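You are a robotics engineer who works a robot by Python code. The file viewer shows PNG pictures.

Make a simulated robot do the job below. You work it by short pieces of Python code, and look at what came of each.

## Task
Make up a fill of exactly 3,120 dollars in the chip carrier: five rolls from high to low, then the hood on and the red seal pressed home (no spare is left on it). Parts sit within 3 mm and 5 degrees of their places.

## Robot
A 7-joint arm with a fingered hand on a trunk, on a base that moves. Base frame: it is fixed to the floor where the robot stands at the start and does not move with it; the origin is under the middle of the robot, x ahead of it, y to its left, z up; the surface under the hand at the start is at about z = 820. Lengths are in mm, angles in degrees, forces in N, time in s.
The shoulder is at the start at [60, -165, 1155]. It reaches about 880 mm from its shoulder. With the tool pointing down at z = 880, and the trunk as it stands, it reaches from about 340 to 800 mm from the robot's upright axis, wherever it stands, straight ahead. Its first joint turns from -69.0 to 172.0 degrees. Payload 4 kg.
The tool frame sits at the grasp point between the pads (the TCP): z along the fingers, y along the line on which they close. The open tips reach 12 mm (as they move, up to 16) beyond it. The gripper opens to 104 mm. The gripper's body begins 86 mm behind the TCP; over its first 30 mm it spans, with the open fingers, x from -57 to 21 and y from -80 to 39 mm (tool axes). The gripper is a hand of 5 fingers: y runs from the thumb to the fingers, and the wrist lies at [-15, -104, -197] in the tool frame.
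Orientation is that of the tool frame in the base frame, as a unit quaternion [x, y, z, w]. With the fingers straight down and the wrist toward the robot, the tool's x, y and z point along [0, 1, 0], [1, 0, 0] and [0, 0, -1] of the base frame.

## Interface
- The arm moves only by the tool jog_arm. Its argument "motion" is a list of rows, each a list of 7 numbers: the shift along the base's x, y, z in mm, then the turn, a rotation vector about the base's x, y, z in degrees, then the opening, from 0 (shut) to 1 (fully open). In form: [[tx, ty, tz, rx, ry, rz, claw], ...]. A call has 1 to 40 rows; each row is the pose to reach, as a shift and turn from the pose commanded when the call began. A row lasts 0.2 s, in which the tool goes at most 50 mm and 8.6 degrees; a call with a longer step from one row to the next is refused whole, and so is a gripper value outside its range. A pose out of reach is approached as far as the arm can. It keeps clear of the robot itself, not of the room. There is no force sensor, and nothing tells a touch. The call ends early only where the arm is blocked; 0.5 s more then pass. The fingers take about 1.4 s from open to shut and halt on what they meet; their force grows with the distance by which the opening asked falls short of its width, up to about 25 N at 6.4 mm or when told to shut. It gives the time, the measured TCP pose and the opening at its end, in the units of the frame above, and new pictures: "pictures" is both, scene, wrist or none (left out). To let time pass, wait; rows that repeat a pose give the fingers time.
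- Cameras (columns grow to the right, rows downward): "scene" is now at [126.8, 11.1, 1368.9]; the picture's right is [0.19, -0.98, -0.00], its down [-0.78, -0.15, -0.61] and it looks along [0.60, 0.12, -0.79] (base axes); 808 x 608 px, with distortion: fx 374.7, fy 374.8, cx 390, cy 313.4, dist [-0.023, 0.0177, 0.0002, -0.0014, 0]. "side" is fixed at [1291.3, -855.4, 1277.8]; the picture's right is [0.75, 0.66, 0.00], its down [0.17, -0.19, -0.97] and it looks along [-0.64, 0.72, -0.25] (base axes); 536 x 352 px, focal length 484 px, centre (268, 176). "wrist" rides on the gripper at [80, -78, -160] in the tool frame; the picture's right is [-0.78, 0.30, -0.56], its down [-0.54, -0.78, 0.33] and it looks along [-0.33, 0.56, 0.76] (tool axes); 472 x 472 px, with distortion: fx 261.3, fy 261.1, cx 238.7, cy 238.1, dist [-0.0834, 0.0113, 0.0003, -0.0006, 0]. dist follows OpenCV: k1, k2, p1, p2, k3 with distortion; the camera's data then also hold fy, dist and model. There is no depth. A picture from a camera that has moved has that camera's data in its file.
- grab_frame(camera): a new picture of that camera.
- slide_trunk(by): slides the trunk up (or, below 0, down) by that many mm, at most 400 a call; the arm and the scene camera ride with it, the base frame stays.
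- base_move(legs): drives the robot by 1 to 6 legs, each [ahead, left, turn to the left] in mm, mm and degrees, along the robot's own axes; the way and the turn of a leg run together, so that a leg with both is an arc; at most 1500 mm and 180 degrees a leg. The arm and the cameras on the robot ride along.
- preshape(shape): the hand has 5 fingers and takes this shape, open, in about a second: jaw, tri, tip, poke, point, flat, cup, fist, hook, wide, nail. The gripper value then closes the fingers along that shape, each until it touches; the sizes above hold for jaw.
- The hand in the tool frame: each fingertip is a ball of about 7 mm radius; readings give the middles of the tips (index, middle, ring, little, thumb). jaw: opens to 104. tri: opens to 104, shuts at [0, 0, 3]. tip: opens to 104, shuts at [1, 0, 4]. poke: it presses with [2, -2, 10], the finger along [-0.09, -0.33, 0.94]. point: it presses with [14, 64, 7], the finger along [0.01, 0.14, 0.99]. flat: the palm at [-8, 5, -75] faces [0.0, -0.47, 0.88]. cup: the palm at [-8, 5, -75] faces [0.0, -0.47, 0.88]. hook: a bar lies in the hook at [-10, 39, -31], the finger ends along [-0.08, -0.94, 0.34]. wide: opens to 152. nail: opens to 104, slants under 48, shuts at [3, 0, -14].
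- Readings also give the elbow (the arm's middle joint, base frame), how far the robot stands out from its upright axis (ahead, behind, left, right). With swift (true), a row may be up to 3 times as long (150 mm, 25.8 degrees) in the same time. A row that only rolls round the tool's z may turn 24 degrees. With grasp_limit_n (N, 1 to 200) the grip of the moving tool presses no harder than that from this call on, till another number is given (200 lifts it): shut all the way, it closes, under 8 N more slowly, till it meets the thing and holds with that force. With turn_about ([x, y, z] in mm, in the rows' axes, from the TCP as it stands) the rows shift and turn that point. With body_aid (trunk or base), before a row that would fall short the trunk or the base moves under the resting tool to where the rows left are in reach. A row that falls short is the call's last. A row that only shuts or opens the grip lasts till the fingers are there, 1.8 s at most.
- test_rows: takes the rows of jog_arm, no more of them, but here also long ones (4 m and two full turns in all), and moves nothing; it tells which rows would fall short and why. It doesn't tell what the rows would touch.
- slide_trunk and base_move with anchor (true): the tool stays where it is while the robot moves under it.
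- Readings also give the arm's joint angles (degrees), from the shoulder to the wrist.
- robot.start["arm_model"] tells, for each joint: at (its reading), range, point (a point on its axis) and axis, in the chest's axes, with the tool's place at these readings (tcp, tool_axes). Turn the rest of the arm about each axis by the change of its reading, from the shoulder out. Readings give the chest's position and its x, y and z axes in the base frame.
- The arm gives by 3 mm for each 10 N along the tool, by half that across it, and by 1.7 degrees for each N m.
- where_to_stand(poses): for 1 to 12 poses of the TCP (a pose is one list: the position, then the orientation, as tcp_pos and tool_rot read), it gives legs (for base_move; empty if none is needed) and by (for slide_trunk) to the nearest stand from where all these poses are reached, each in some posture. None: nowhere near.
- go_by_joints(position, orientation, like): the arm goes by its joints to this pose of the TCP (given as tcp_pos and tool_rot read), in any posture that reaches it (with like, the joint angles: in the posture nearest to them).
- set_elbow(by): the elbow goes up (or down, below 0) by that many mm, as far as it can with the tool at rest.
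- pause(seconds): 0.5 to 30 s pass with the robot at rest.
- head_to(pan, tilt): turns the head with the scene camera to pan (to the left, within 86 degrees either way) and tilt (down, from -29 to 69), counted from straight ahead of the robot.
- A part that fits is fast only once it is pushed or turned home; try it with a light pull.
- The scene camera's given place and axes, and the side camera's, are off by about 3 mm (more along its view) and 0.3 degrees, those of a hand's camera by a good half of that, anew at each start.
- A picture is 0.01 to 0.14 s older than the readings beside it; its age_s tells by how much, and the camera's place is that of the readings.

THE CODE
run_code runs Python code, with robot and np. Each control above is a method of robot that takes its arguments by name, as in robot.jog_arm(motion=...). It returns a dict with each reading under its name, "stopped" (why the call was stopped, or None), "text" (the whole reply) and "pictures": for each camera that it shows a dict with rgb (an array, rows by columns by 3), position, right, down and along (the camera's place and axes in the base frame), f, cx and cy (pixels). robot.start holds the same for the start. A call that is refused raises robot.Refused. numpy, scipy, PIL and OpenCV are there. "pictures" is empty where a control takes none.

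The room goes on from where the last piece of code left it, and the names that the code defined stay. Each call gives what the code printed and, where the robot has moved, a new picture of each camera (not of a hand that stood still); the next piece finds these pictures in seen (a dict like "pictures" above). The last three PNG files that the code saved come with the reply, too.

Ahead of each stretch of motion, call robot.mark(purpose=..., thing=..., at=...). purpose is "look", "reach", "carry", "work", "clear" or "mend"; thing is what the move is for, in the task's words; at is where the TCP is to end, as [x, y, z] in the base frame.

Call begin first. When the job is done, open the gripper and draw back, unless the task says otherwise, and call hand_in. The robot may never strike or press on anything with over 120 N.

Request:
begin()

```text
The code runs in /workdir/runs/start0.
time_s: 0.0
tcp_pos: [512.3, -104.5, 1054.2]
tool_rot: [0.707, 0.707, 0.0, -0.001]
width: 103.6
shape: jaw
fingertips: [[5.9, 57.9, 2.8], [-11.4, 58.6, 4.7], [-27.2, 59.4, 0.4], [-43.8, 56.7, -19.4], [-0.1, -60.0, 1.7]]
joint angles: [77.4, 43.9, -56.0, 120.8, -121.6, 102.5, -117.2]
elbow: [314.0, -387.7, 1108.3]
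trunk travel left (down, up): [-650.0, 260.0]
robot x, y, heading: [-0.3, -1.0, 0.2]
stands out: [588.0, 240.0, 240.0, 468.0]
chest position: [2.1, -3.4, 1155.9]
chest axes: [[1.0, 0.0, -0.0025], [0.0, 1.0, 0.0025], [0.0025, -0.0025, 1.0]]
head pan, tilt: [11.2, 52.3]
at 0 s; pictures: scene, wrist, side
```

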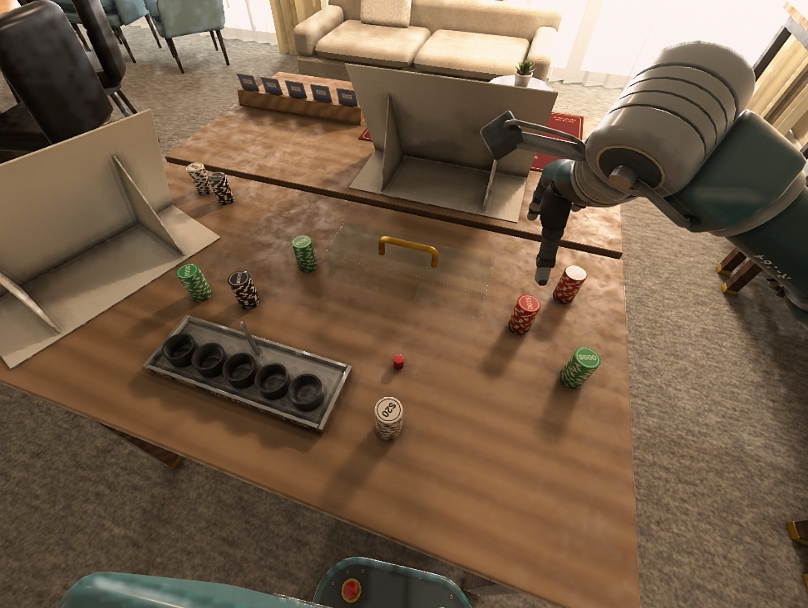

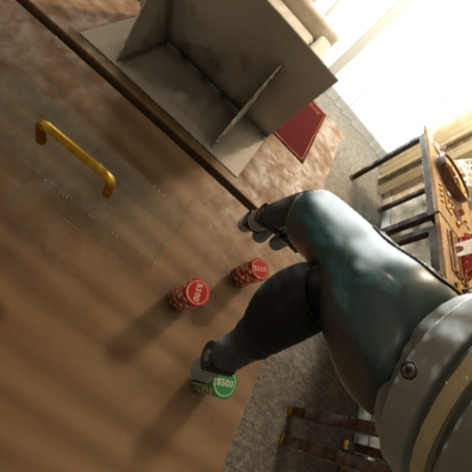

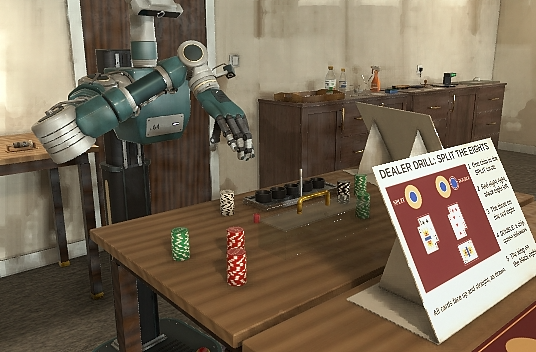

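```python
import numpy as np, cv2
from PIL import Image
S=robot.start
print({k:(v if k not in('pictures','text') else None) for k,v in S.items()})
for k,p in S['pictures'].items():
    print(k,{a:(b if a!='rgb' else b.shape) for a,b in p.items()})
def crop(p,x0,y0,x1,y1,s=4,name='c.png'):
    im=Image.fromarray(p['rgb'] if isinstance(p,dict) else p).crop((x0,y0,x1,y1)).resize((int((x1-x0)*s),int((y1-y0)*s)),Image.BICUBIC)
    im.save(name); return im
sc=S['pictures']['scene']
crop(sc,130,290,430,460,4,'a.png')
crop(sc,160,140,340,320,6,'b.png')
crop(sc,300,200,620,400,4,'c.png')
```

```text
{'stopped': None, 'text': None, 'time_s': 0.0, 'tcp_pos': [512.3, -104.5, 1054.2], 'tool_rot': [0.707, 0.707, 0.0, -0.001], 'width': 103.6, 'shape': 'jaw', 'fingertips': [[5.9, 57.9, 2.8], [-11.4, 58.6, 4.7], [-27.2, 59.4, 0.4], [-43.8, 56.7, -19.4], [-0.1, -60.0, 1.7]], 'joint angles': [77.4, 43.9, -56.0, 120.8, -121.6, 102.5, -117.2], 'elbow': [314.0, -387.7, 1108.3], 'trunk travel left (down, up)': [-650.0, 260.0], 'robot x, y, heading': [-0.3, -1.0, 0.2], 'stands out': [588.0, 240.0, 240.0, 468.0], 'chest position': [2.1, -3.4, 1155.9], 'chest axes': [[1.0, 0.0, -0.0025], [0.0, 1.0, 0.0025], [0.0025, -0.0025, 1.0]], 'head pan, tilt': [11.2, 52.3], 'pictures': None, 'arm_model': {'at': [77.38, 43.87, -56.04, 120.84, -121.63, 102.5, -117.24], 'range': [[-66.0, 170.0], [-23.0, 147.0], [-147.0, 147.0], [2.0, 144.0], [-164.0, 164.0], [-115.0, 115.0], [-172.0, 172.0]], 'point': [[57.1, -92.1, 0.3], [57.1, -162.1, 0.5], [128.9, -232.9, -15.3], [310.0, -385.9, -43.5], [352.1, -302.6, 3.2], [401.0, -113.4, 98.8], [434.3, -113.6, 55.0]], 'axis': [[0.0, -1.0, 0.0025], [-0.216, -0.0024, -0.9764], [0.7039, -0.6934, -0.154], [-0.1989, -0.4005, 0.8944], [0.2247, 0.8697, 0.4394], [-0.7079, 0.4556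, -0.5398], [0.6051, -0.003, -0.7961]], 'slides': [False, False, False, False, False, False, False], 'tcp': [506.3, -99.1, -98.1], 'tool_axes': [[0.0, 1.0, -0.0038], [1.0, 0.0, 0.0041], [0.0041, -0.0038, -1.0]]}}
scene {'position': array([ 126.8,   11.1, 1368.9]), 'right': array([ 0.1936, -0.9811, -0.0029]), 'down': array([-0.7778, -0.1516, -0.61  ]), 'along': array([ 0.598 ,  0.1203, -0.7924]), 'f': 374.7, 'cx': 390.0, 'cy': 313.4, 'fy': 374.8, 'dist': array([-0.023 ,  0.0177,  0.0002, -0.0014,  0.    ]), 'model': 'radial', 'age_s': 0.021, 'rgb': (608, 808, 3)}
wrist {'position': array([ 434.3,  -26.2, 1214.7]), 'right': array([ 0.2969, -0.7776,  0.5543]), 'down': array([-0.7763, -0.5345, -0.3341]), 'along': array([ 0.5561, -0.3311, -0.7623]), 'f': 261.3, 'cx': 238.7, 'cy': 238.1, 'fy': 261.1, 'dist': array([-0.0834,  0.0113,  0.0003, -0.0006,  0.    ]), 'model': 'radial', 'age_s': 0.02, 'rgb': (472, 472, 3)}
side {'position': array([1291.3, -855.4, 1277.8]), 'right': array([0.7471, 0.6647, 0.    ]), 'down': array([ 0.1688, -0.1897, -0.9672]), 'along': array([-0.6429,  0.7226, -0.2539]), 'f': 483.6, 'cx': 268.0, 'cy': 176.0, 'age_s': 0.031, 'rgb': (352, 536, 3)}
at 0 s; pictures: a.png, b.png, c.png
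```

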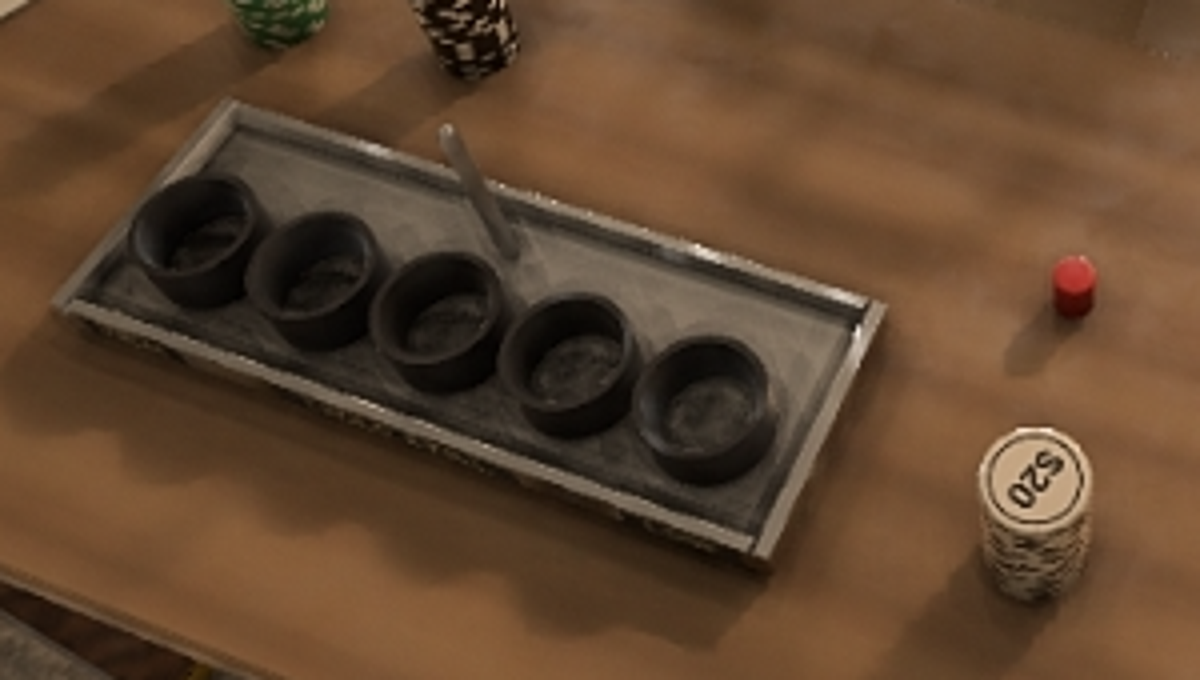

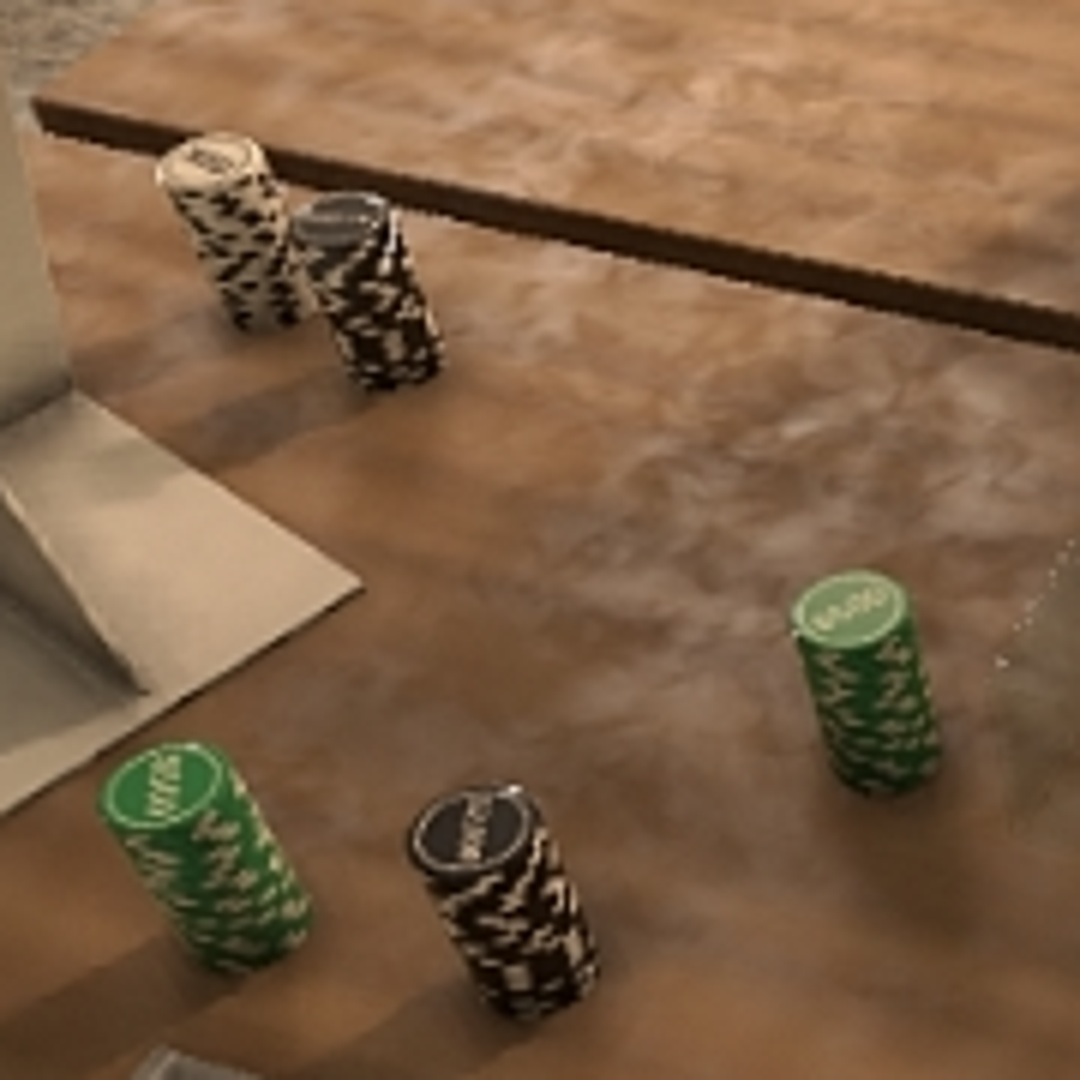

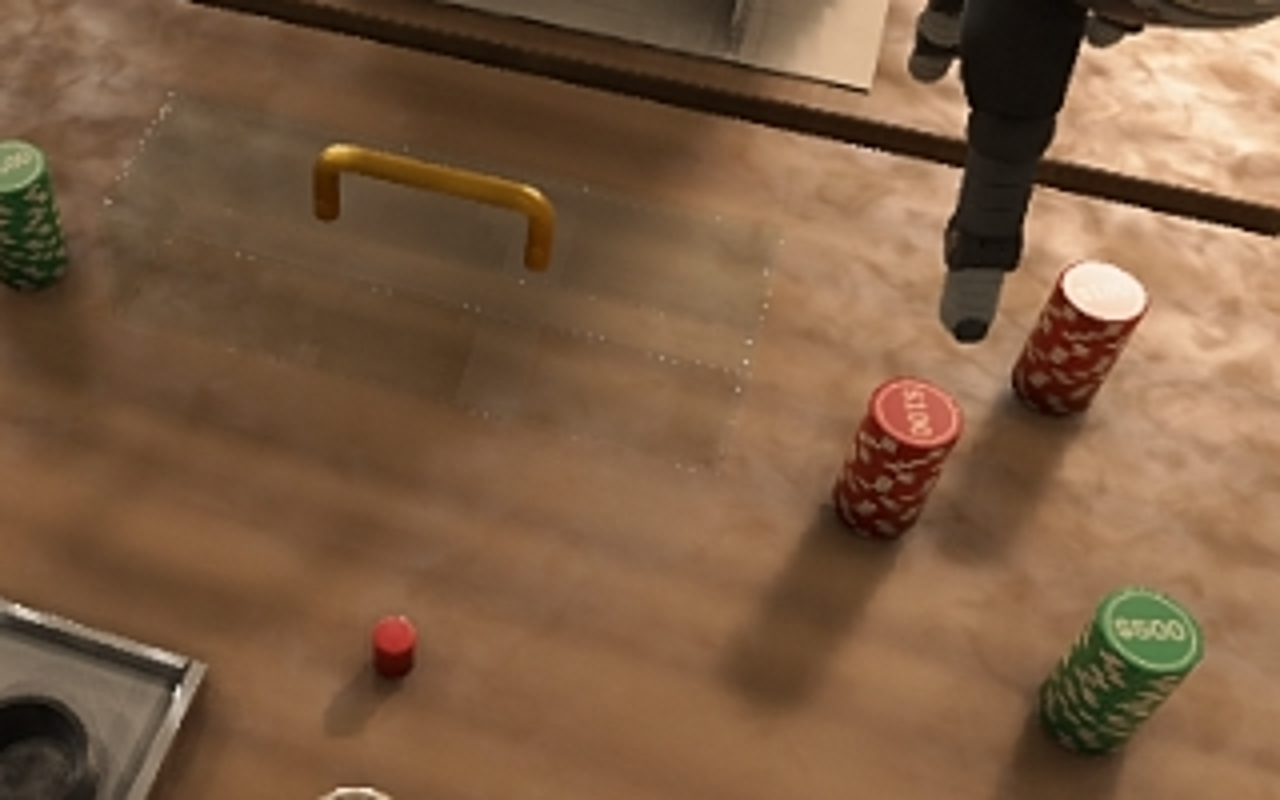

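```python
from scipy.spatial.transform import Rotation as Rot
def camK(p):
    return np.array([[p['f'],0,p['cx']],[0,p.get('fy',p['f']),p['cy']],[0,0,1.]]), np.array(p.get('dist',np.zeros(5)),float)
def camR(p):
    M=np.array([p['right'],p['down'],p['along']],float)
    u,s,vt=np.linalg.svd(M); return u@vt
def proj(p,X):
    X=np.atleast_2d(np.array(X,float)); K,d=camK(p)
    Xc=(X-p['position'])@camR(p).T
    x=Xc[:,0]/Xc[:,2]; y=Xc[:,1]/Xc[:,2]; r2=x*x+y*y
    f=1+d[0]*r2+d[1]*r2**2+d[4]*r2**3
    xd=x*f+2*d[2]*x*y+d[3]*(r2+2*x*x); yd=y*f+d[2]*(r2+2*y*y)+2*d[3]*x*y
    return np.c_[K[0,0]*xd+K[0,2],K[1,1]*yd+K[1,2]]
def ray(p,uv):
    K,d=camK(p); uv=np.atleast_2d(np.array(uv,float))
    n=cv2.undistortPointsIter(uv.reshape(-1,1,2),K,d,None,None,(3,50,1e-9)).reshape(-1,2)
    r=np.c_[n,np.ones(len(n))]@camR(p)
    return r/np.linalg.norm(r,axis=1,keepdims=True)
def onz(p,uv,z):
    r=ray(p,uv); t=(z-p['position'][2])/r[:,2]
    return p['position']+r*t[:,None]
def tri(obs):
    A=np.zeros((3,3));b=np.zeros(3)
    for p,uv in obs:
        r=ray(p,uv)[0];M=np.eye(3)-np.outer(r,r);A+=M;b+=M@p['position']
    X=np.linalg.solve(A,b)
    return X,[np.round(proj(p,X)[0]-uv,1) for p,uv in obs]
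def warp(p,O,U,V,w,h,s=4,img=None):
    # plane picture: origin O, right U, down V, w,h mm, s px/mm
    a,b=np.meshgrid(np.arange(int(w*s))/s,np.arange(int(h*s))/s)
    X=np.array(O,float)+a.reshape(-1,1)*np.array(U,float)+b.reshape(-1,1)*np.array(V,float)
    uv=proj(p,X).astype(np.float32)
    return cv2.remap(p['rgb'] if img is None else img,uv[:,0].reshape(a.shape),uv[:,1].reshape(a.shape),cv2.INTER_CUBIC)
def avg(cam,n=8):
    fs=[robot.grab_frame(camera=cam) for i in range(n)]
    ps=[f['pictures'][cam] for f in fs]
    p=dict(ps[-1]); p['rgb']=np.clip(np.mean([q['rgb'].astype(float) for q in ps],0)+.5,0,255).astype(np.uint8)
    return p
np.set_printoptions(suppress=True,precision=1,linewidth=150)
sc0=avg('scene');sd0=avg('side');wr0=avg('wrist')
print(sc0['position'],np.abs(sc0['rgb'].astype(int)-sc['rgb']).mean())
def gam(im,g=0.6): return (255*(np.array(im)/255.)**g).astype(np.uint8)
crop(gam(sc0['rgb']),135,300,365,445,6,'a.png')
crop(sd0,150,150,390,300,6,'b.png')
crop(wr0,0,60,290,410,4,'c.png')
for n,uv in dict(w=(389,435),seal=(398.3,366),g=(573,380),r1=(520,327),r2=(564,296),g2=(307,266),k=(249,303),g3=(202,295),k2=(226,200),w2=(204,191),c1=(321,431),c2=(146,370)).items():
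    print(n,onz(sc0,uv,820))
```

```text
[ 126.8   11.1 1368.9] 0.6066079881014417
w [[317.8  51.8 820. ]]
seal [[435.   59.4 820. ]]
g [[ 463.7 -225.6  820. ]]
r1 [[ 555.6 -141.6  820. ]]
r2 [[ 646.7 -226.3  820. ]]
g2 [[628.9 285.3 820. ]]
k [[514.3 361.4 820. ]]
g3 [[515.6 459.3 820. ]]
k2 [[805.8 552.2 820. ]]
w2 [[830.  623.3 820. ]]
c1 [[304.1 152.6 820. ]]
c2 [[346.5 470.3 820. ]]
at 0 s; pictures: a.png, b.png, c.png
```

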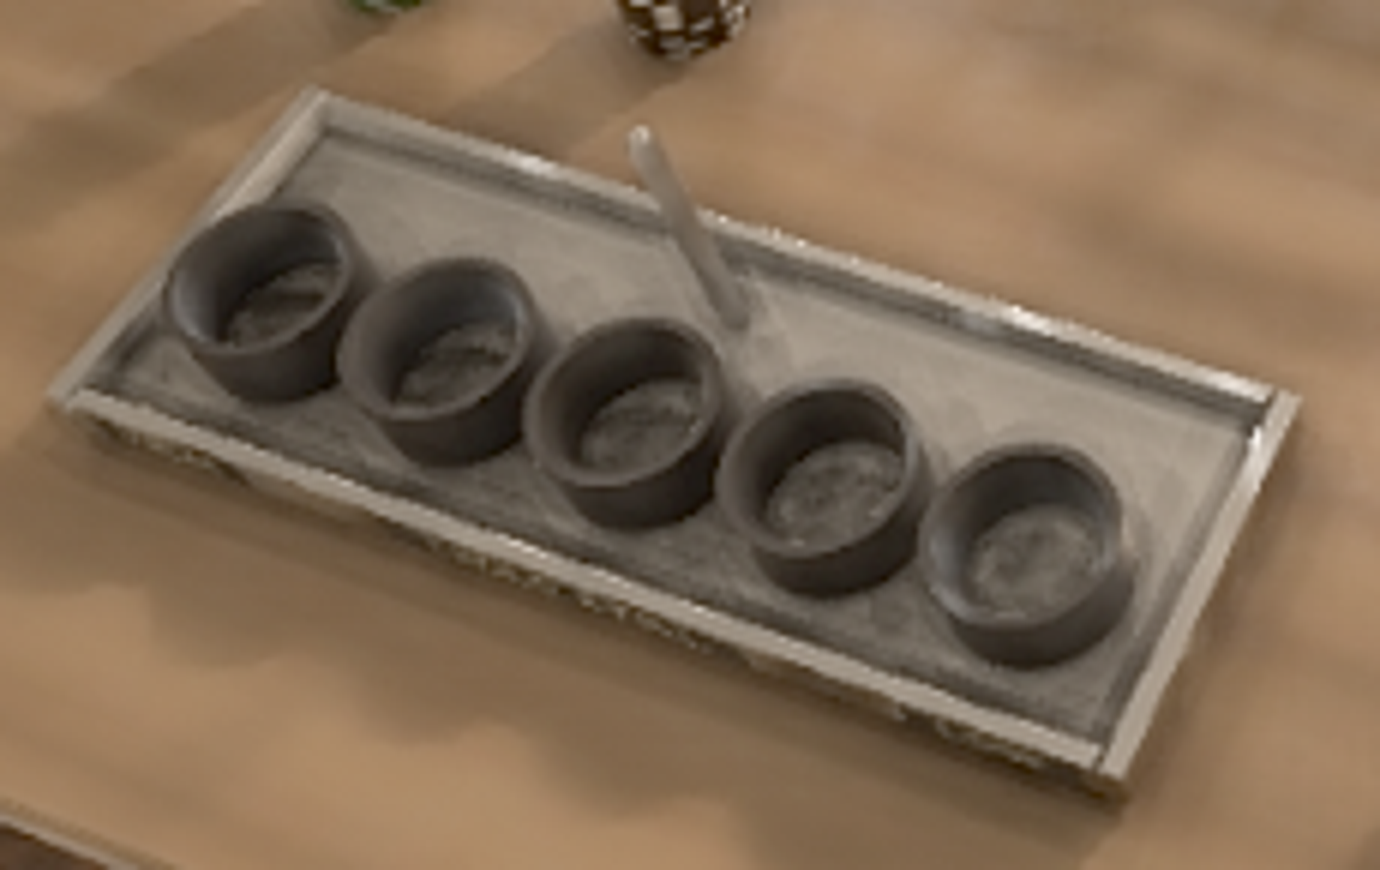

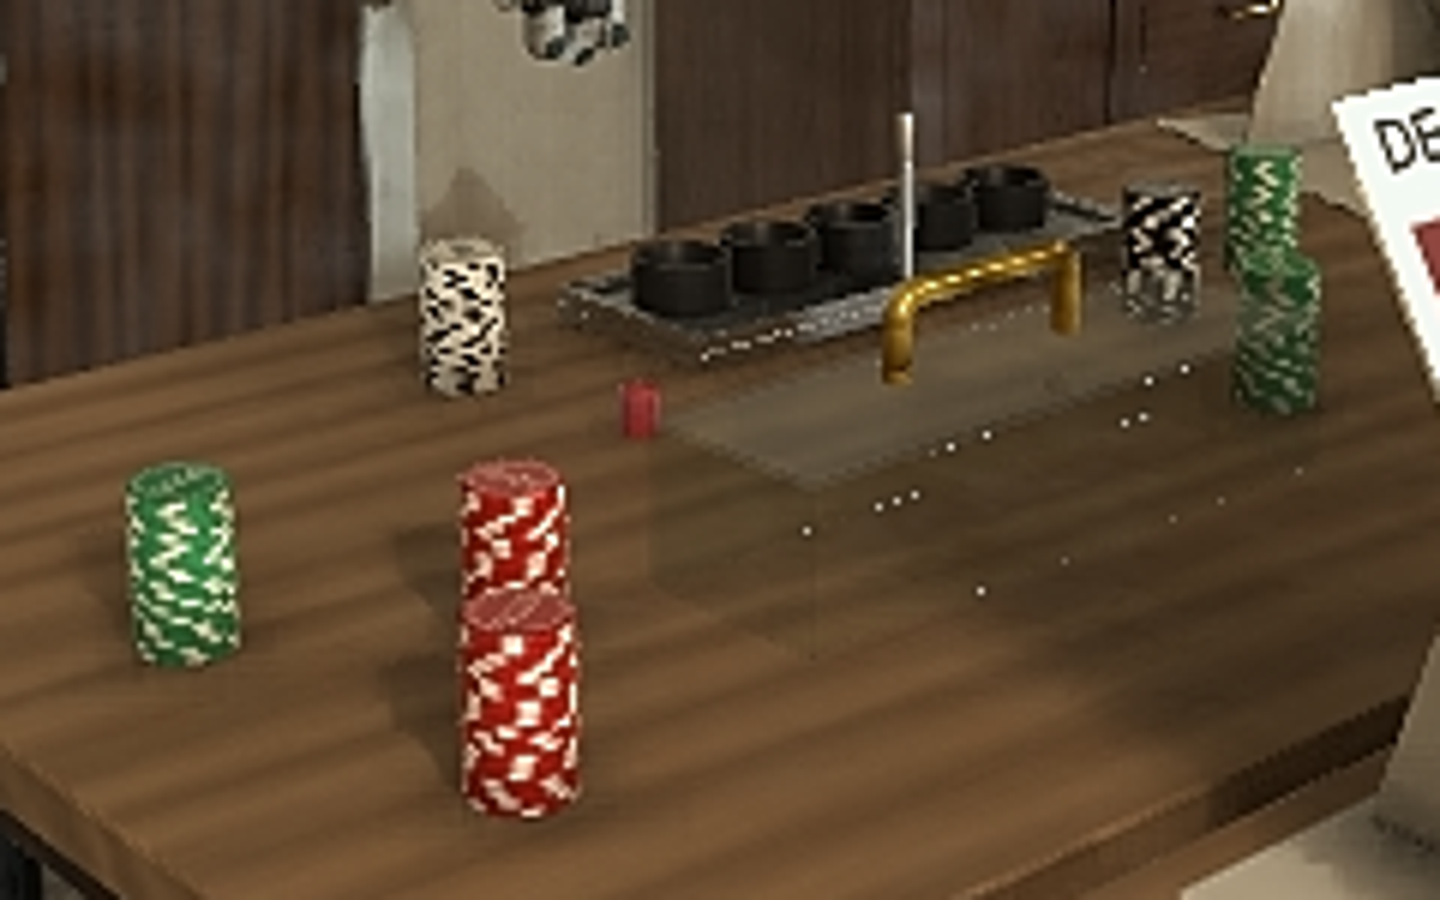

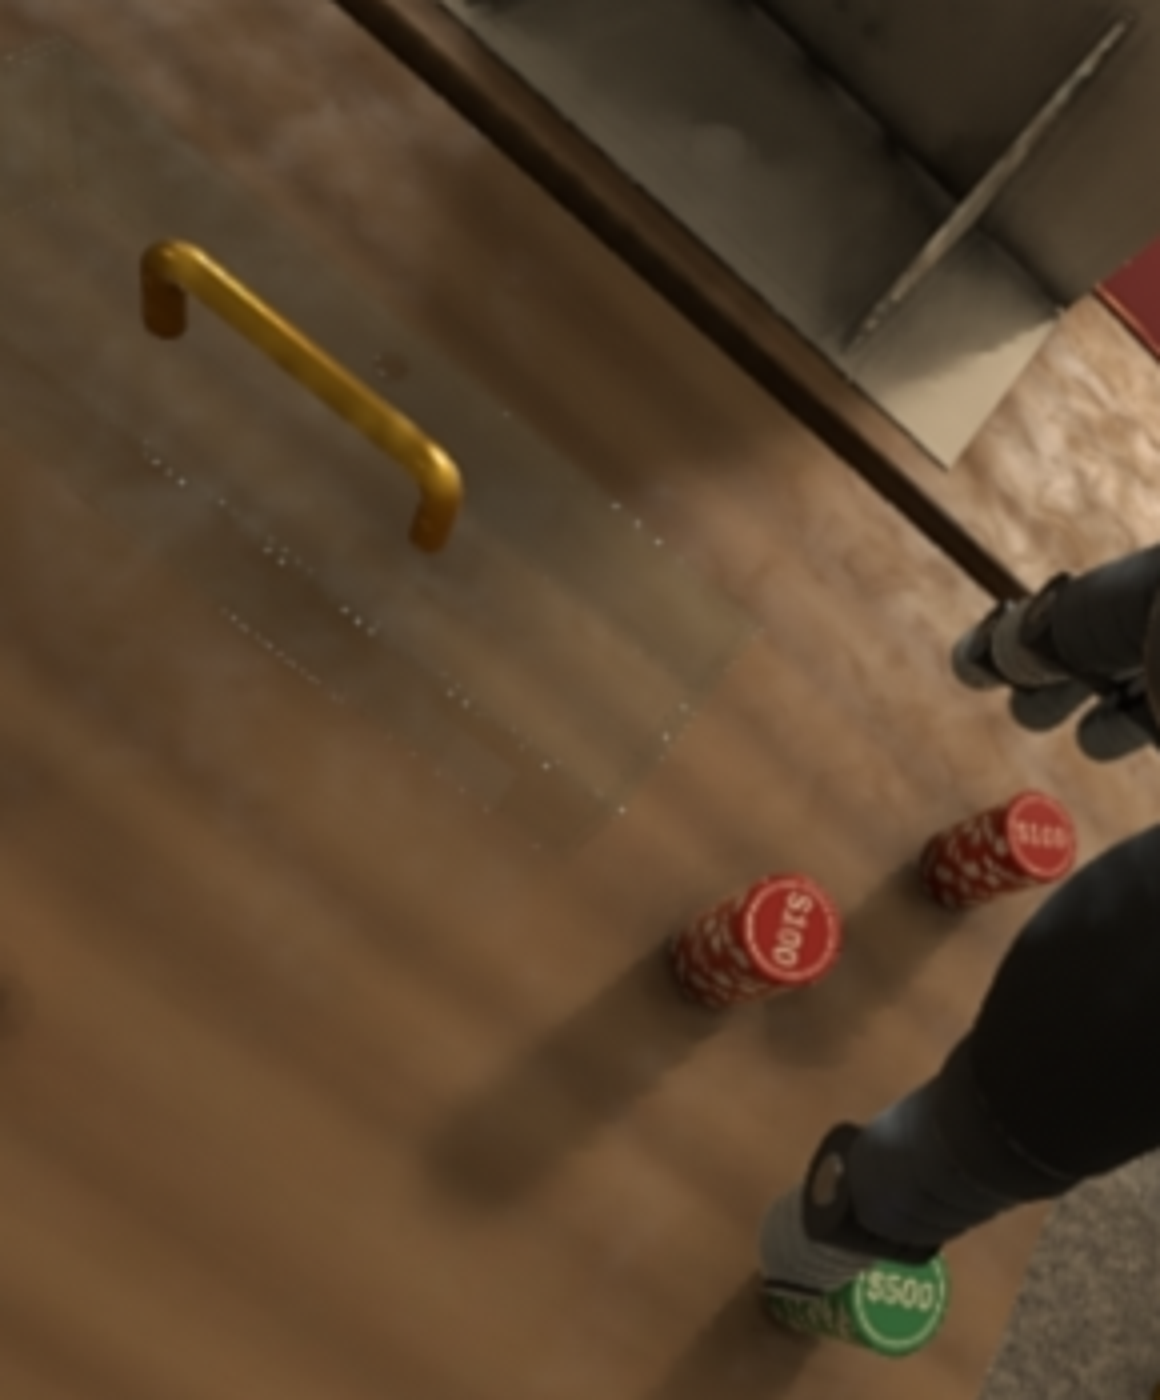

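```python
def A(x,y): return (135+(x+.5)/6-.5,300+(y+.5)/6-.5)
def B(x,y): return (150+(x+.5)/6-.5,150+(y+.5)/6-.5)
def C(x,y): return ((x+.5)/4-.5,60+(y+.5)/4-.5)
def C0(x,y): return (300+(x+.5)/4-.5,200+(y+.5)/4-.5)
def B0(x,y): return (160+(x+.5)/6-.5,140+(y+.5)/6-.5)
def A0(x,y): return (130+(x+.5)/4-.5,290+(y+.5)/4-.5)
T={'posttop':[(sc0,A(640,134)),(sd0,B(906,115))],
'w5':[(sc0,A(1021,537)),(sd0,B(681,253))],
'w4':[(sc0,A(818,466)),(sd0,B(769,231))],
'w3':[(sc0,A(622,401)),(sd0,B(852,211))],
'w1':[(sc0,A(259,276)),(sd0,B(1006,175))],
'corner_nr':[(sc0,A(1122,779)),(sd0,B(560,292))],
'corner_fr':[(sc0,A(1298,396)),(sd0,B(703,337))],
'white':[(sc0,A0(1035,480)),(sd0,B(462,252))],
'seal':[(sc0,A0(1074,272)),(sd0,B(640,385))],
'gR':[(sc0,C0(1150,629)),(sd0,B(179,482)),(wr0,C(899,1297))],
'r1':[(sc0,C0(917,412)),(sd0,B(512,477)),(wr0,C(792,929))],
'r2':[(sc0,C0(1105,290)),(sd0,B(519,610)),(wr0,C(1041,836))],
'k':[(sc0,B0(470,832)),(sd0,B(1161,190))],
'gL':[(sc0,B0(163,786)),(sd0,B(1263,152))],
'gM':[(sc0,B0(852,609)),(sd0,B(1279,265))],
'hR':[(sc0,C0(536,261)),(sd0,B(897,379)),(wr0,C(428,538))],
'hL':[(sc0,C0(327,212)),(sd0,B(1066,328)),(wr0,C(165,324))],
'hole':[(sd0,B(1059,382)),(wr0,C(396,367))],
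'hood_fr_top':[(sc0,C0(783,237)),(sd0,B(810,490)),(wr0,C(763,628))],
}
for k,o in T.items(): print(k,*tri(o))
for uv in [(0,381),(300,503),(560,606),(640,606),(622,260),(166,162)]: print(uv,onz(sc0,uv,820))
```

```text
posttop [405.6 291.8 921.8] [array([0.3, 0.4]), array([ 0.2, -0.2])]
w5 [346.9 184.6 860. ] [array([0.3, 0.4]), array([ 0.2, -0.1])]
w4 [355.8 241.7 860.7] [array([0. , 0.1]), array([ 0., -0.])]
w3 [364.  299.2 860.6] [array([-0.1, -0.2]), array([-0.1,  0.1])]
w1 [381.3 412.9 860.3] [array([-0.3, -0.4]), array([-0.2,  0.2])]
corner_nr [299.5 146.4 838.8] [array([0.6, 0.8]), array([ 0.4, -0.2])]
corner_fr [408.6 131.9 841.8] [array([0.2, 0.2]), array([ 0.1, -0.1])]
white [327.5  53.2 886.2] [array([0.8, 1.1]), array([ 0.6, -0.2])]
seal [436.1  59.4 843.1] [array([0.5, 0.7]), array([ 0.5, -0.2])]
gR [ 466.2 -224.3  885.3] [array([1.5, 1.1]), array([ 0.9, -0.2]), array([-0.3, -0.4])]
r1 [ 557.7 -140.   886.2] [array([0.9, 0.1]), array([ 0.8, -0.1]), array([-0.4,  0.7])]
r2 [ 646.3 -224.7  885.7] [array([0.6, 0.1]), array([ 0.7, -0.1]), array([-0.2,  0.4])]
k [515.7 361.3 887.2] [array([-0., -0.]), array([-0.,  0.])]
gL [515.5 459.7 887.8] [array([-0.1, -0.2]), array([-0.1,  0.1])]
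gM [630.  284.4 887.1] [array([-0.2, -0.4]), array([-0.2,  0.2])]
hR [607.7  27.3 893.2] [array([0.5, 0. ]), array([ 0.2, -0. ]), array([-0.6,  0.1])]
hL [621.1 125.7 893.3] [array([ 0.2, -0.2]), array([-0.1,  0.1]), array([-0.5, -0.2])]
hole [656.9  69.7 892.1] [array([-0.,  0.]), array([-0. , -0.1])]
hood_fr_top [652.4 -81.4 888. ] [array([ 0.4, -0.9]), array([0.2, 0.1]), array([-0.8,  0.9])]
(0, 381) [[283.4 690.6 820. ]]
(300, 503) [[204.6 150.4 820. ]]
(560, 606) [[ 159.1 -182.3  820. ]]
(640, 606) [[ 177.5 -272.9  820. ]]
(622, 260) [[ 772.2 -354.8  820. ]]
(166, 162) [[933.6 790.8 820. ]]
at 0 s; pictures: none, as the robot has not moved
```

```python
th=np.radians(8.5)
ex=np.array([np.cos(th),-np.sin(th),0]); ey=np.array([np.sin(th),np.cos(th),0])
c=np.array([300.,146.4,0])
sc1=avg('scene',16)
O=c+ey*340+[0,0,850]
im=warp(sc1,O,-ey,[0,0,-1],350,40,4)
im2=np.clip((im.astype(float)-15)*2.2,0,255).astype(np.uint8)
Image.fromarray(np.vstack([gam(im),im2])).save('a.png')
top=warp(sc1,np.array([720,520,860.]),[0,-1,0],[-1,0,0],800,480,2)
Image.fromarray(gam(top,.7)).save('b.png')
```

```text
at 0 s; pictures: a.png, b.png
```

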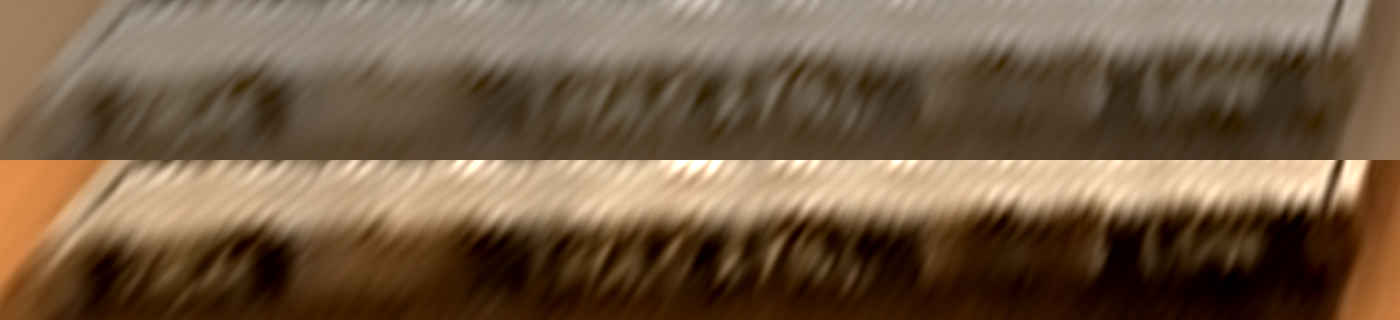

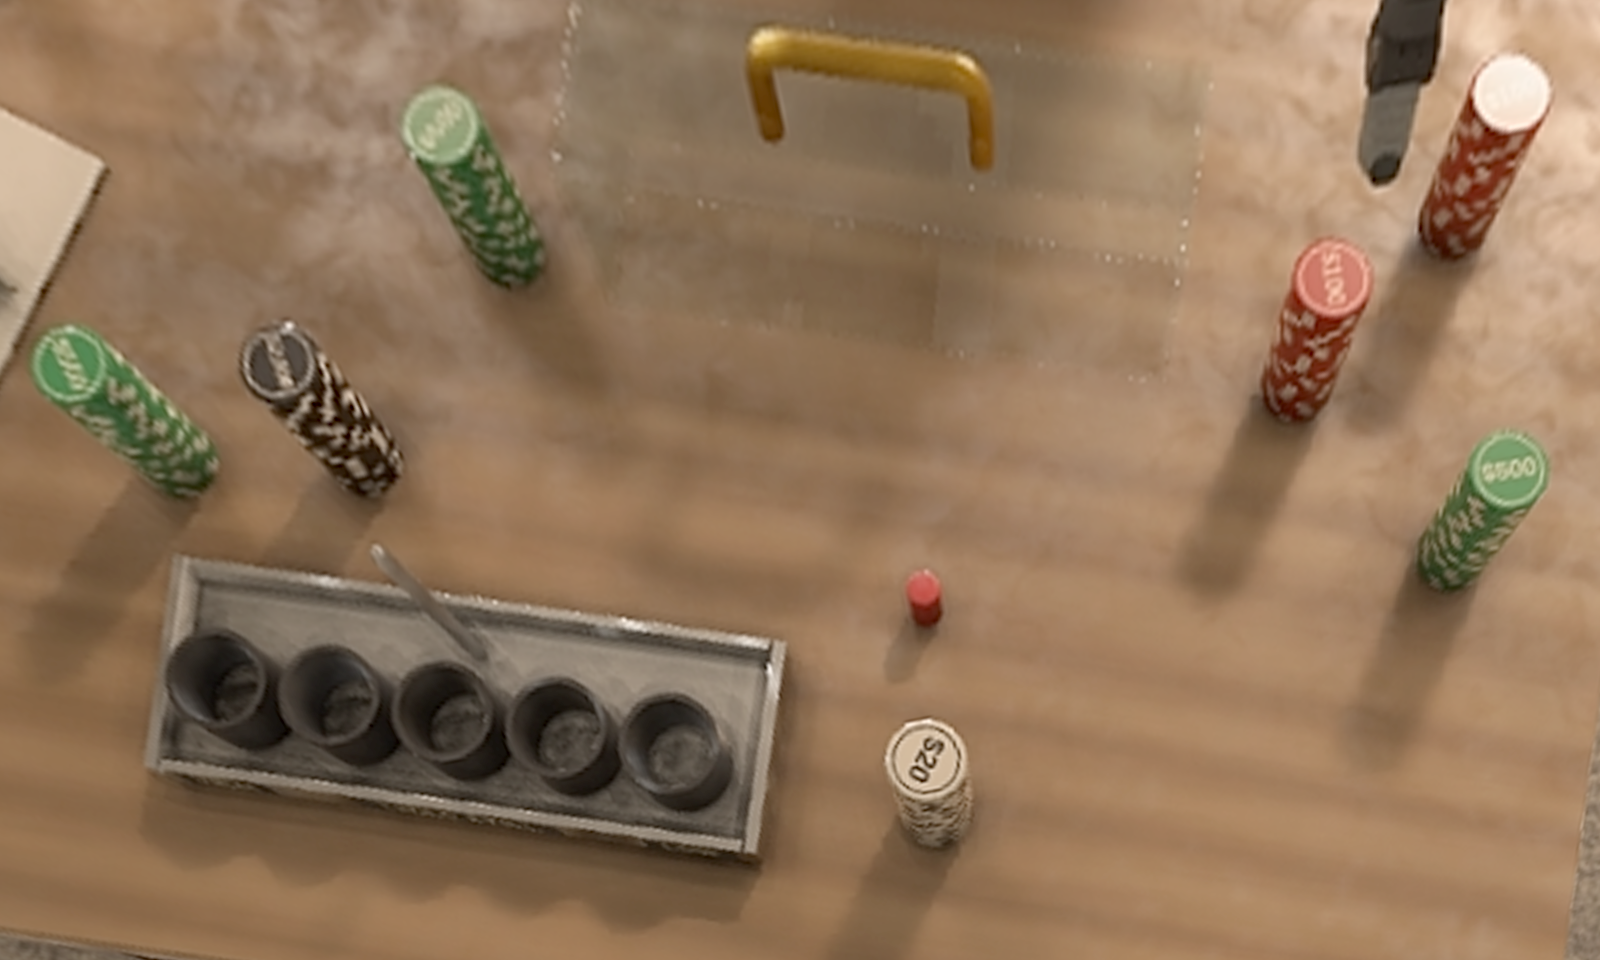

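```python
R0=np.array([[0,1,0],[1,0,0],[0,0,-1.]]).T
def Rz(d): return Rot.from_euler('z',d,degrees=True).as_matrix()
def RY(psi): return Rz(psi)@R0
def Q(R): return Rot.from_matrix(R).as_quat()
AM=S['arm_model']
def fk(q):
    R=np.eye(3);t=np.zeros(3);pts=[]
    for i in range(7):
        p=np.array(AM['point'][i]);a=np.array(AM['axis'][i]);a=a/np.linalg.norm(a)
        pts.append(R@p+t)
        Ri=Rot.from_rotvec(a*np.radians(q[i]-AM['at'][i])).as_matrix()
        t=R@(p-Ri@p)+t;R=R@Ri
    return R@np.array(AM['tcp'])+t,R@np.array(AM['tool_axes']).T,pts
from scipy.optimize import least_squares
rng_=np.array(AM['range'])
def ik(P,R,q0):
    mid=rng_.mean(1);half=(rng_[:,1]-rng_[:,0])/2
    def f(q):
        p,r,_=fk(q)
        return np.r_[p-P,300*Rot.from_matrix(r@R.T).as_rotvec(),1.0*((q-mid)/half)**3]
    s=least_squares(f,np.clip(q0,rng_[:,0]+.1,rng_[:,1]-.1),bounds=(rng_[:,0],rng_[:,1]))
    return s.x,np.linalg.norm(s.fun[:6])
tg={'k':([516,361,875],35),'w1':([381,413,890],35),'w1h':([381,413,980],35),'gL':([515,460,875],35),'gM':([630,284,875],25),'w3':([364,299,890],35),'r1':([558,-140,875],0),'w5':([347,185,890],20),'white':([327,53,875],10),
'hood':([614,76,930],-8),'hoodset':([364,299,945],-8.5),'hoodhi':([364,299,1050],-8.5),'seal':([436,59,838],50),'post':([405,292,925],81.5)}
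for st in [(-60,230,0),(-80,300,0),(-60,300,-8)]:
    print(st)
    for k,(P,psi) in tg.items():
        Pl=Rz(-st[2])@(np.array(P,float)-[st[0],st[1],0])-np.array(S['chest position'])
        q,e=ik(Pl,RY(psi-st[2]),np.array(AM['at']))
        print('  ',k,q,round(e,1),fk(q)[2][3])
print(robot.where_to_stand(poses=[list(P)+list(Q(RY(psi))) for k,(P,psi) in tg.items() if k not in('w1h','w3')])['text'])
```

```text
(-60, 230, 0)
   k [  89.2   14.9 -103.4   88.5 -119.7   49.8 -127.3] 0.0 [ 390.6 -230.6   -7.6]
   w1 [  91.7    8.9 -103.8  108.8 -129.9   64.3 -102.1] 0.0 [ 395.9 -195.6    6.9]
   w1h [ 104.1    9.7  -99.5  109.9 -115.3   64.8 -105.2] 0.0 [ 385.9 -200.1   80.5]
   gL [  87.8   -1.1 -102.1   73.9 -118.2   51.7 -126.7] 0.0 [ 396.3 -136.   -16.1]
   gM [  87.6   15.3 -101.8   67.1 -109.1   45.9 -142.4] 0.0 [ 389.7 -233.3  -16.4]
   w3 [  86.9   30.2 -100.6  125.6 -134.5   66.2 -108.5] 0.0 [ 360.2 -316.1  -18.5]
   r1 [  80.5   66.7  -91.7   85.6 -109.    45.2 -152.8] 0.0 [ 208.  -466.4  -24.2]
   w5 [  80.    50.   -95.6  138.2 -139.8   74.2 -104.6] 0.0 [ 287.  -409.9  -40.8]
   white [  51.6   76.9  -70.9  143.3 -142.3   66.5 -116.1] 0.0 [ 136.2 -489.1  -52.7]
   hood [  92.7   39.8  -99.2   86.  -120.2   63.  -116. ] 0.0 [ 330.7 -364.7   11.2]
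   hoodset [ 112.5   11.6 -112.1  123.1 -113.3   82.1  -56.5] 0.0 [ 370.8 -211.8  123.3]
   hoodhi [ 125.1   15.2 -104.2  120.7  -97.3   83.   -66.7] 0.0 [ 331.9 -232.   189.1]
   seal [ 115.4   53.5 -147.   112.2  -96.    14.5 -172. ] 10.9 [ 254.5 -428.9   77. ]
   post [ 112.    27.6 -123.2  114.4  -90.    24.9 -172. ] 37.7 [ 347.5 -304.5  107. ]
(-80, 300, 0)
   k [  89.3   24.4 -103.5   90.8 -116.3   46.4 -135.5] 0.0 [ 374.7 -284.7   -6.9]
   w1 [  89.6   21.8 -102.2  114.5 -130.7   62.3 -109.5] 0.0 [ 380.1 -270.1   -4.8]
   w1h [ 102.1   22.4  -98.7  115.7 -115.7   63.6 -112.5] 0.0 [ 372.3 -273.2   65.9]
   gL [  88.9    9.1 -103.2   80.2 -116.7   48.8 -130.5] 0.0 [ 395.7 -196.7   -9.7]
   gM [  86.8   22.2 -100.2   65.8 -103.9   44.  -153.3] 0.0 [ 378.7 -272.2  -20. ]
   w3 [  82.9   44.   -96.3  127.4 -131.8   61.8 -121.3] 0.0 [ 313.2 -384.2  -32.2]
   r1 [  80.1   65.1  -90.7   70.5  -95.5   42.9 -172. ] 0.0 [ 216.2 -462.   -26.3]
   w5 [  72.4   64.2  -86.3  136.3 -135.3   65.8 -120.1] 0.0 [ 215.8 -459.6  -47.5]
   white [  36.6   87.3  -54.9  135.9 -133.3   52.4 -128.4] 0.0 [  85.4 -501.   -17.5]
   hood [  91.4   44.5  -97.5   79.5 -116.3   58.3 -127.5] 0.0 [ 313.6 -386.1    5.2]
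   hoodset [ 109.    26.7 -111.6  128.2 -119.7   82.8  -65.4] 0.0 [ 354.5 -297.8   96. ]
   hoodhi [ 122.4   29.  -104.5  125.8 -102.1   83.8  -74.7] 0.0 [ 318.5 -309.4  161.5]
   seal [ 115.1   59.8 -147.   110.  -102.    16.2 -172. ] 46.2 [ 227.2 -450.4   62.9]
   post [ 126.4   25.6 -146.1  118.5  -90.     5.4 -172. ] 61.7 [ 317.2 -298.3  173. ]
(-60, 300, -8)
   k [  89.9   15.  -104.3   89.3 -115.6   45.8 -135.4] 0.0 [ 390.5 -231.2   -4. ]
   w1 [  90.5   12.4 -102.9  113.1 -130.1   61.5 -109.1] 0.0 [ 393.3 -216.2   -0.3]
   w1h [ 103.2   13.2  -98.5  114.3 -114.8   61.8 -111.8] 0.0 [ 384.2 -220.    75.4]
   gL [  88.2   -0.  -102.5   78.3 -116.5   49.2 -131.6] 0.0 [ 396.8 -142.3  -13.7]
   gM [  86.8   12.8 -100.6   64.1 -103.4   44.  -153.7] 0.0 [ 392.3 -218.4  -20.7]
   w3 [  85.3   34.5  -99.   126.4 -131.6   60.9 -120. ] 0.0 [ 347.3 -338.5  -25.2]
   r1 [  80.7   56.5  -90.3   70.6  -97.5   44.1 -171. ] 0.0 [ 258.9 -434.5  -31.7]
   w5 [  77.    54.8  -91.4  135.6 -135.4   66.2 -119.1] 0.0 [ 263.8 -428.7  -46.4]
   white [  57.8   78.3  -74.6  135.8 -133.3   56.3 -130.6] 0.0 [ 134.3 -491.2  -40.8]
   hood [  92.4   35.2  -99.2   78.6 -115.5   57.5 -126.6] 0.0 [ 346.2 -341.8   10.4]
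   hoodset [ 110.2   17.1 -110.7  126.9 -118.4   80.5  -64.2] 0.0 [ 369.5 -243.7  108.7]
   hoodhi [ 122.9   20.4 -102.4  124.5 -100.9   81.   -74.1] 0.0 [ 332.2 -261.7  174.7]
   seal [ 114.    48.6 -147.   109.4  -99.    11.7 -172. ] 42.1 [ 276.7 -409.6   81. ]
   post [ 127.2   12.3 -147.   106.  -164.   -20.4  -93.8] 15.1 [ 333.3 -223.1  190.2]
legs: [[0.0, 225.0, 0.0]]
by: 100.0
at 0 s; pictures: scene, wrist, side
```

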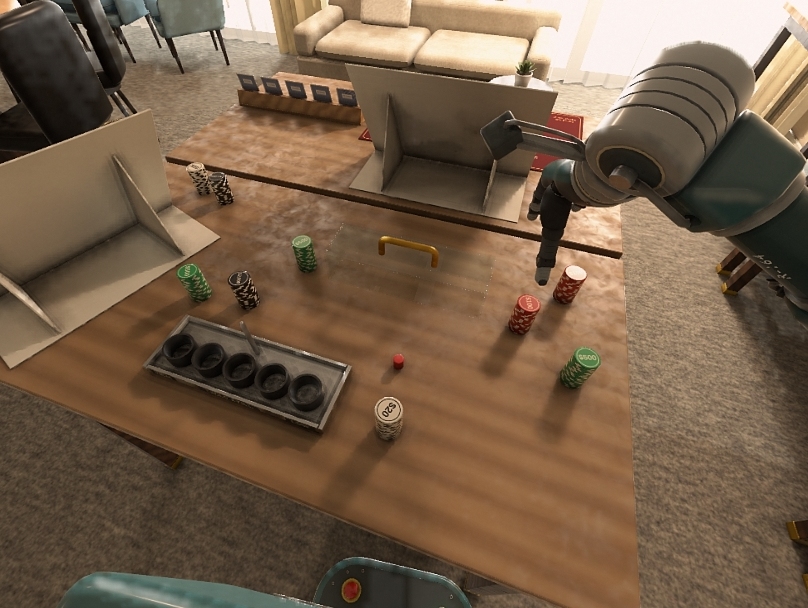

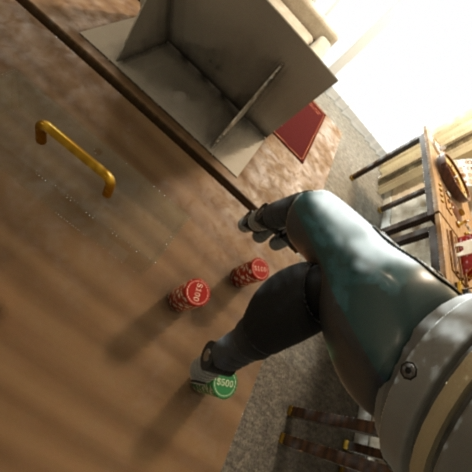

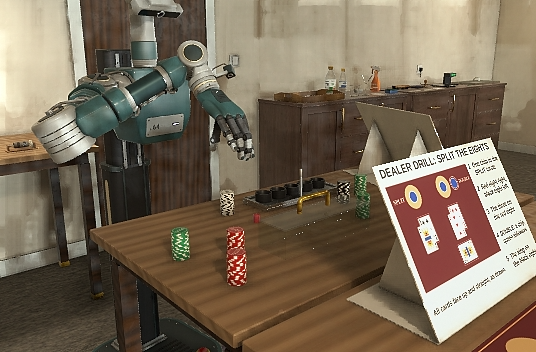

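```python
P0=np.array(S['tcp_pos']);Rs=Rot.from_quat(S['tool_rot']).as_matrix()
def rowfor(P,R,g,Pc,Rc): return list(np.array(P,float)-Pc)+list(np.degrees(Rot.from_matrix(R@Rc.T).as_rotvec()))+[g]
route=[([516,361,960],35),([516,361,875],35),([516,361,970],35),([381,413,970],35),([381,413,888],35),([381,413,960],35),([515,460,960],35),([515,460,875],35),([515,460,970],35),([364,299,970],35),([364,299,888],35),([364,299,980],35),([630,284,875],25),([630,284,1040],25),([558,-140,1000],0),([558,-140,875],0),([356,242,970],20),([347,185,888],20),([327,53,875],10)]
route2=[([614,76,1000],-8),([614,76,930],-8),([614,76,1060],-8),([364,299,1060],-8.5),([364,299,945],-8.5),([364,299,1020],-8.5),([436,59,900],30),([436,59,838],30),([436,59,980],30),([405,292,980],55),([405,292,925],55),([405,292,925],65),([405,292,925],75),([405,292,925],82)]
for st in [(-60,150,0),(-60,220,0),(-30,120,0),(-60,150,80)]:
    for rt in (route,route2):
        rows=[rowfor(np.array(P)-np.array(st),RY(psi),1,P0,Rs) for P,psi in rt]
        r=robot.test_rows(motion=rows)
        print(st,r['text'])
```

```text
(-60, 150, 0) every row is in reach
fingertips at the last pose, as now bent (base frame): [[441.0, -80.0, 872.0], [445.0, -96.0, 871.0], [448.0, -113.0, 875.0], [449.0, -128.0, 895.0], [327.0, -106.0, 873.0]]
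(-60, 150, 0) would fall short: row 14 (row 14: joint 7 at its end (1 is at the shoulder); short by 0.0 mm and 6.0 degrees; another posture of the arm reaches the last pose; with body_aid the robot looks for a place from which the rows are in reach)
fingertips at the last pose, as now bent (base frame): [[465.0, 202.0, 922.0], [482.0, 200.0, 921.0], [499.0, 198.0, 925.0], [514.0, 194.0, 945.0], [455.0, 85.0, 923.0]]
(-60, 220, 0) would fall short: row 19 (row 19: joint 4 at its end (1 is at the shoulder); short by 22.0 mm and 2.0 degrees; the last pose is in reach with the trunk moved by 50.0 mm; with body_aid the robot looks for a place from which the rows are in reach)
fingertips at the last pose, as now bent (base frame): [[441.0, -150.0, 872.0], [445.0, -166.0, 871.0], [448.0, -183.0, 875.0], [449.0, -198.0, 895.0], [327.0, -176.0, 873.0]]
(-60, 220, 0) would fall short: row 13, 14 (row 13: joint 7 at its end (1 is at the shoulder); short by 0.0 mm and 3.0 degrees; another posture of the arm reaches the last pose; with body_aid the robot looks for a place from which the rows are in reach)
fingertips at the last pose, as now bent (base frame): [[465.0, 132.0, 922.0], [482.0, 130.0, 921.0], [499.0, 128.0, 925.0], [514.0, 124.0, 945.0], [455.0, 15.0, 923.0]]
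(-30, 120, 0) would fall short: row 19 (row 19: joint 4 at its end (1 is at the shoulder); short by 46.0 mm and 3.0 degrees; the last pose is in reach with the trunk moved by 50.0 mm; with body_aid the robot looks for a place from which the rows are in reach)
fingertips at the last pose, as now bent (base frame): [[411.0, -50.0, 872.0], [415.0, -66.0, 871.0], [418.0, -83.0, 875.0], [419.0, -98.0, 895.0], [297.0, -76.0, 873.0]]
(-30, 120, 0) every row is in reach
fingertips at the last pose, as now bent (base frame): [[435.0, 232.0, 922.0], [452.0, 230.0, 921.0], [469.0, 228.0, 925.0], [484.0, 224.0, 945.0], [425.0, 115.0, 923.0]]
(-60, 150, 80) every row is in reach
fingertips at the last pose, as now bent (base frame): [[441.0, -80.0, 792.0], [445.0, -96.0, 791.0], [448.0, -113.0, 795.0], [449.0, -128.0, 815.0], [327.0, -106.0, 793.0]]
(-60, 150, 80) every row is in reach
fingertips at the last pose, as now bent (base frame): [[465.0, 202.0, 842.0], [482.0, 200.0, 841.0], [499.0, 198.0, 845.0], [514.0, 194.0, 865.0], [455.0, 85.0, 843.0]]
at 0 s; pictures: scene, wrist, side
```

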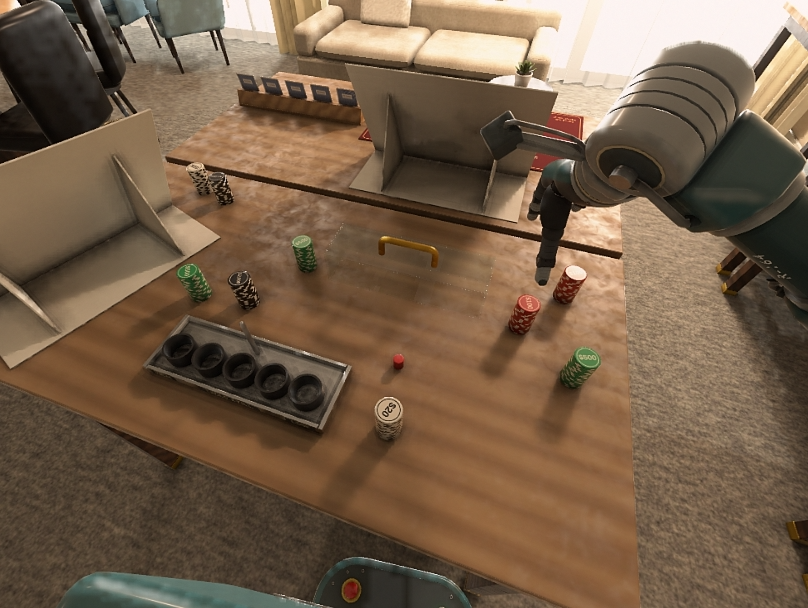

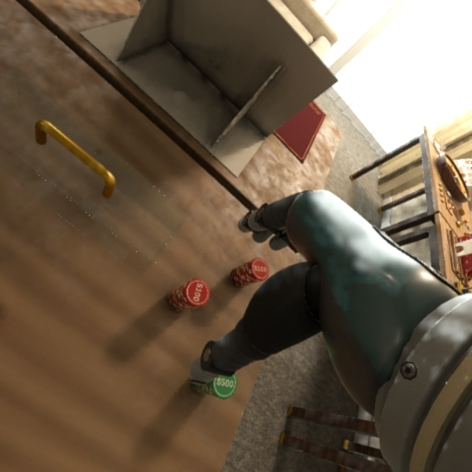

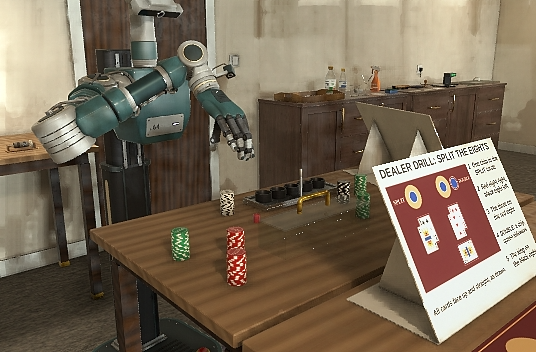

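```python
robot.mark(purpose="reach",thing="$2000 roll",at=[442,36,1054])
r=robot.base_move(legs=[[-70,140,0]])
print(r['text'])
sc2=avg('scene',10);wr2=avg('wrist',6);sd2=avg('side',4)
im=warp(sc2,O,-ey,[0,0,-1],350,40,4)
im2=np.clip((im.astype(float)-15)*2.2,0,255).astype(np.uint8)
Image.fromarray(np.vstack([gam(im),im2])).save('a.png')
top=warp(sc2,np.array([720,520,860.]),[0,-1,0],[-1,0,0],800,480,2)
Image.fromarray(gam(top,.7)).save('b.png')
```

```text
time_s: 1.9
tcp_pos: [442.7, 37.8, 1054.9]
tool_rot: [0.706, 0.708, 0.0, -0.001]
width: 103.6
shape: jaw
fingertips: [[5.9, 57.9, 2.8], [-11.4, 58.6, 4.7], [-27.2, 59.4, 0.4], [-43.8, 56.7, -19.4], [-0.1, -60.0, 1.7]]
joint angles: [77.4, 43.9, -56.0, 120.9, -121.5, 102.5, -117.2]
elbow: [242.8, -248.4, 1107.4]
trunk travel left (down, up): [-650.0, 260.0]
robot x, y, heading: [-69.7, 142.7, -0.2]
stands out: [587.0, 240.0, 240.0, 468.0]
chest position: [-65.8, 139.2, 1154.5]
chest axes: [[1.0, 0.0004, -0.0024], [-0.0004, 1.0, 0.0021], [0.0024, -0.0021, 1.0]]
head pan, tilt: [11.2, 52.3]
at 2 s; pictures: scene, wrist, side, a.png, b.png
```

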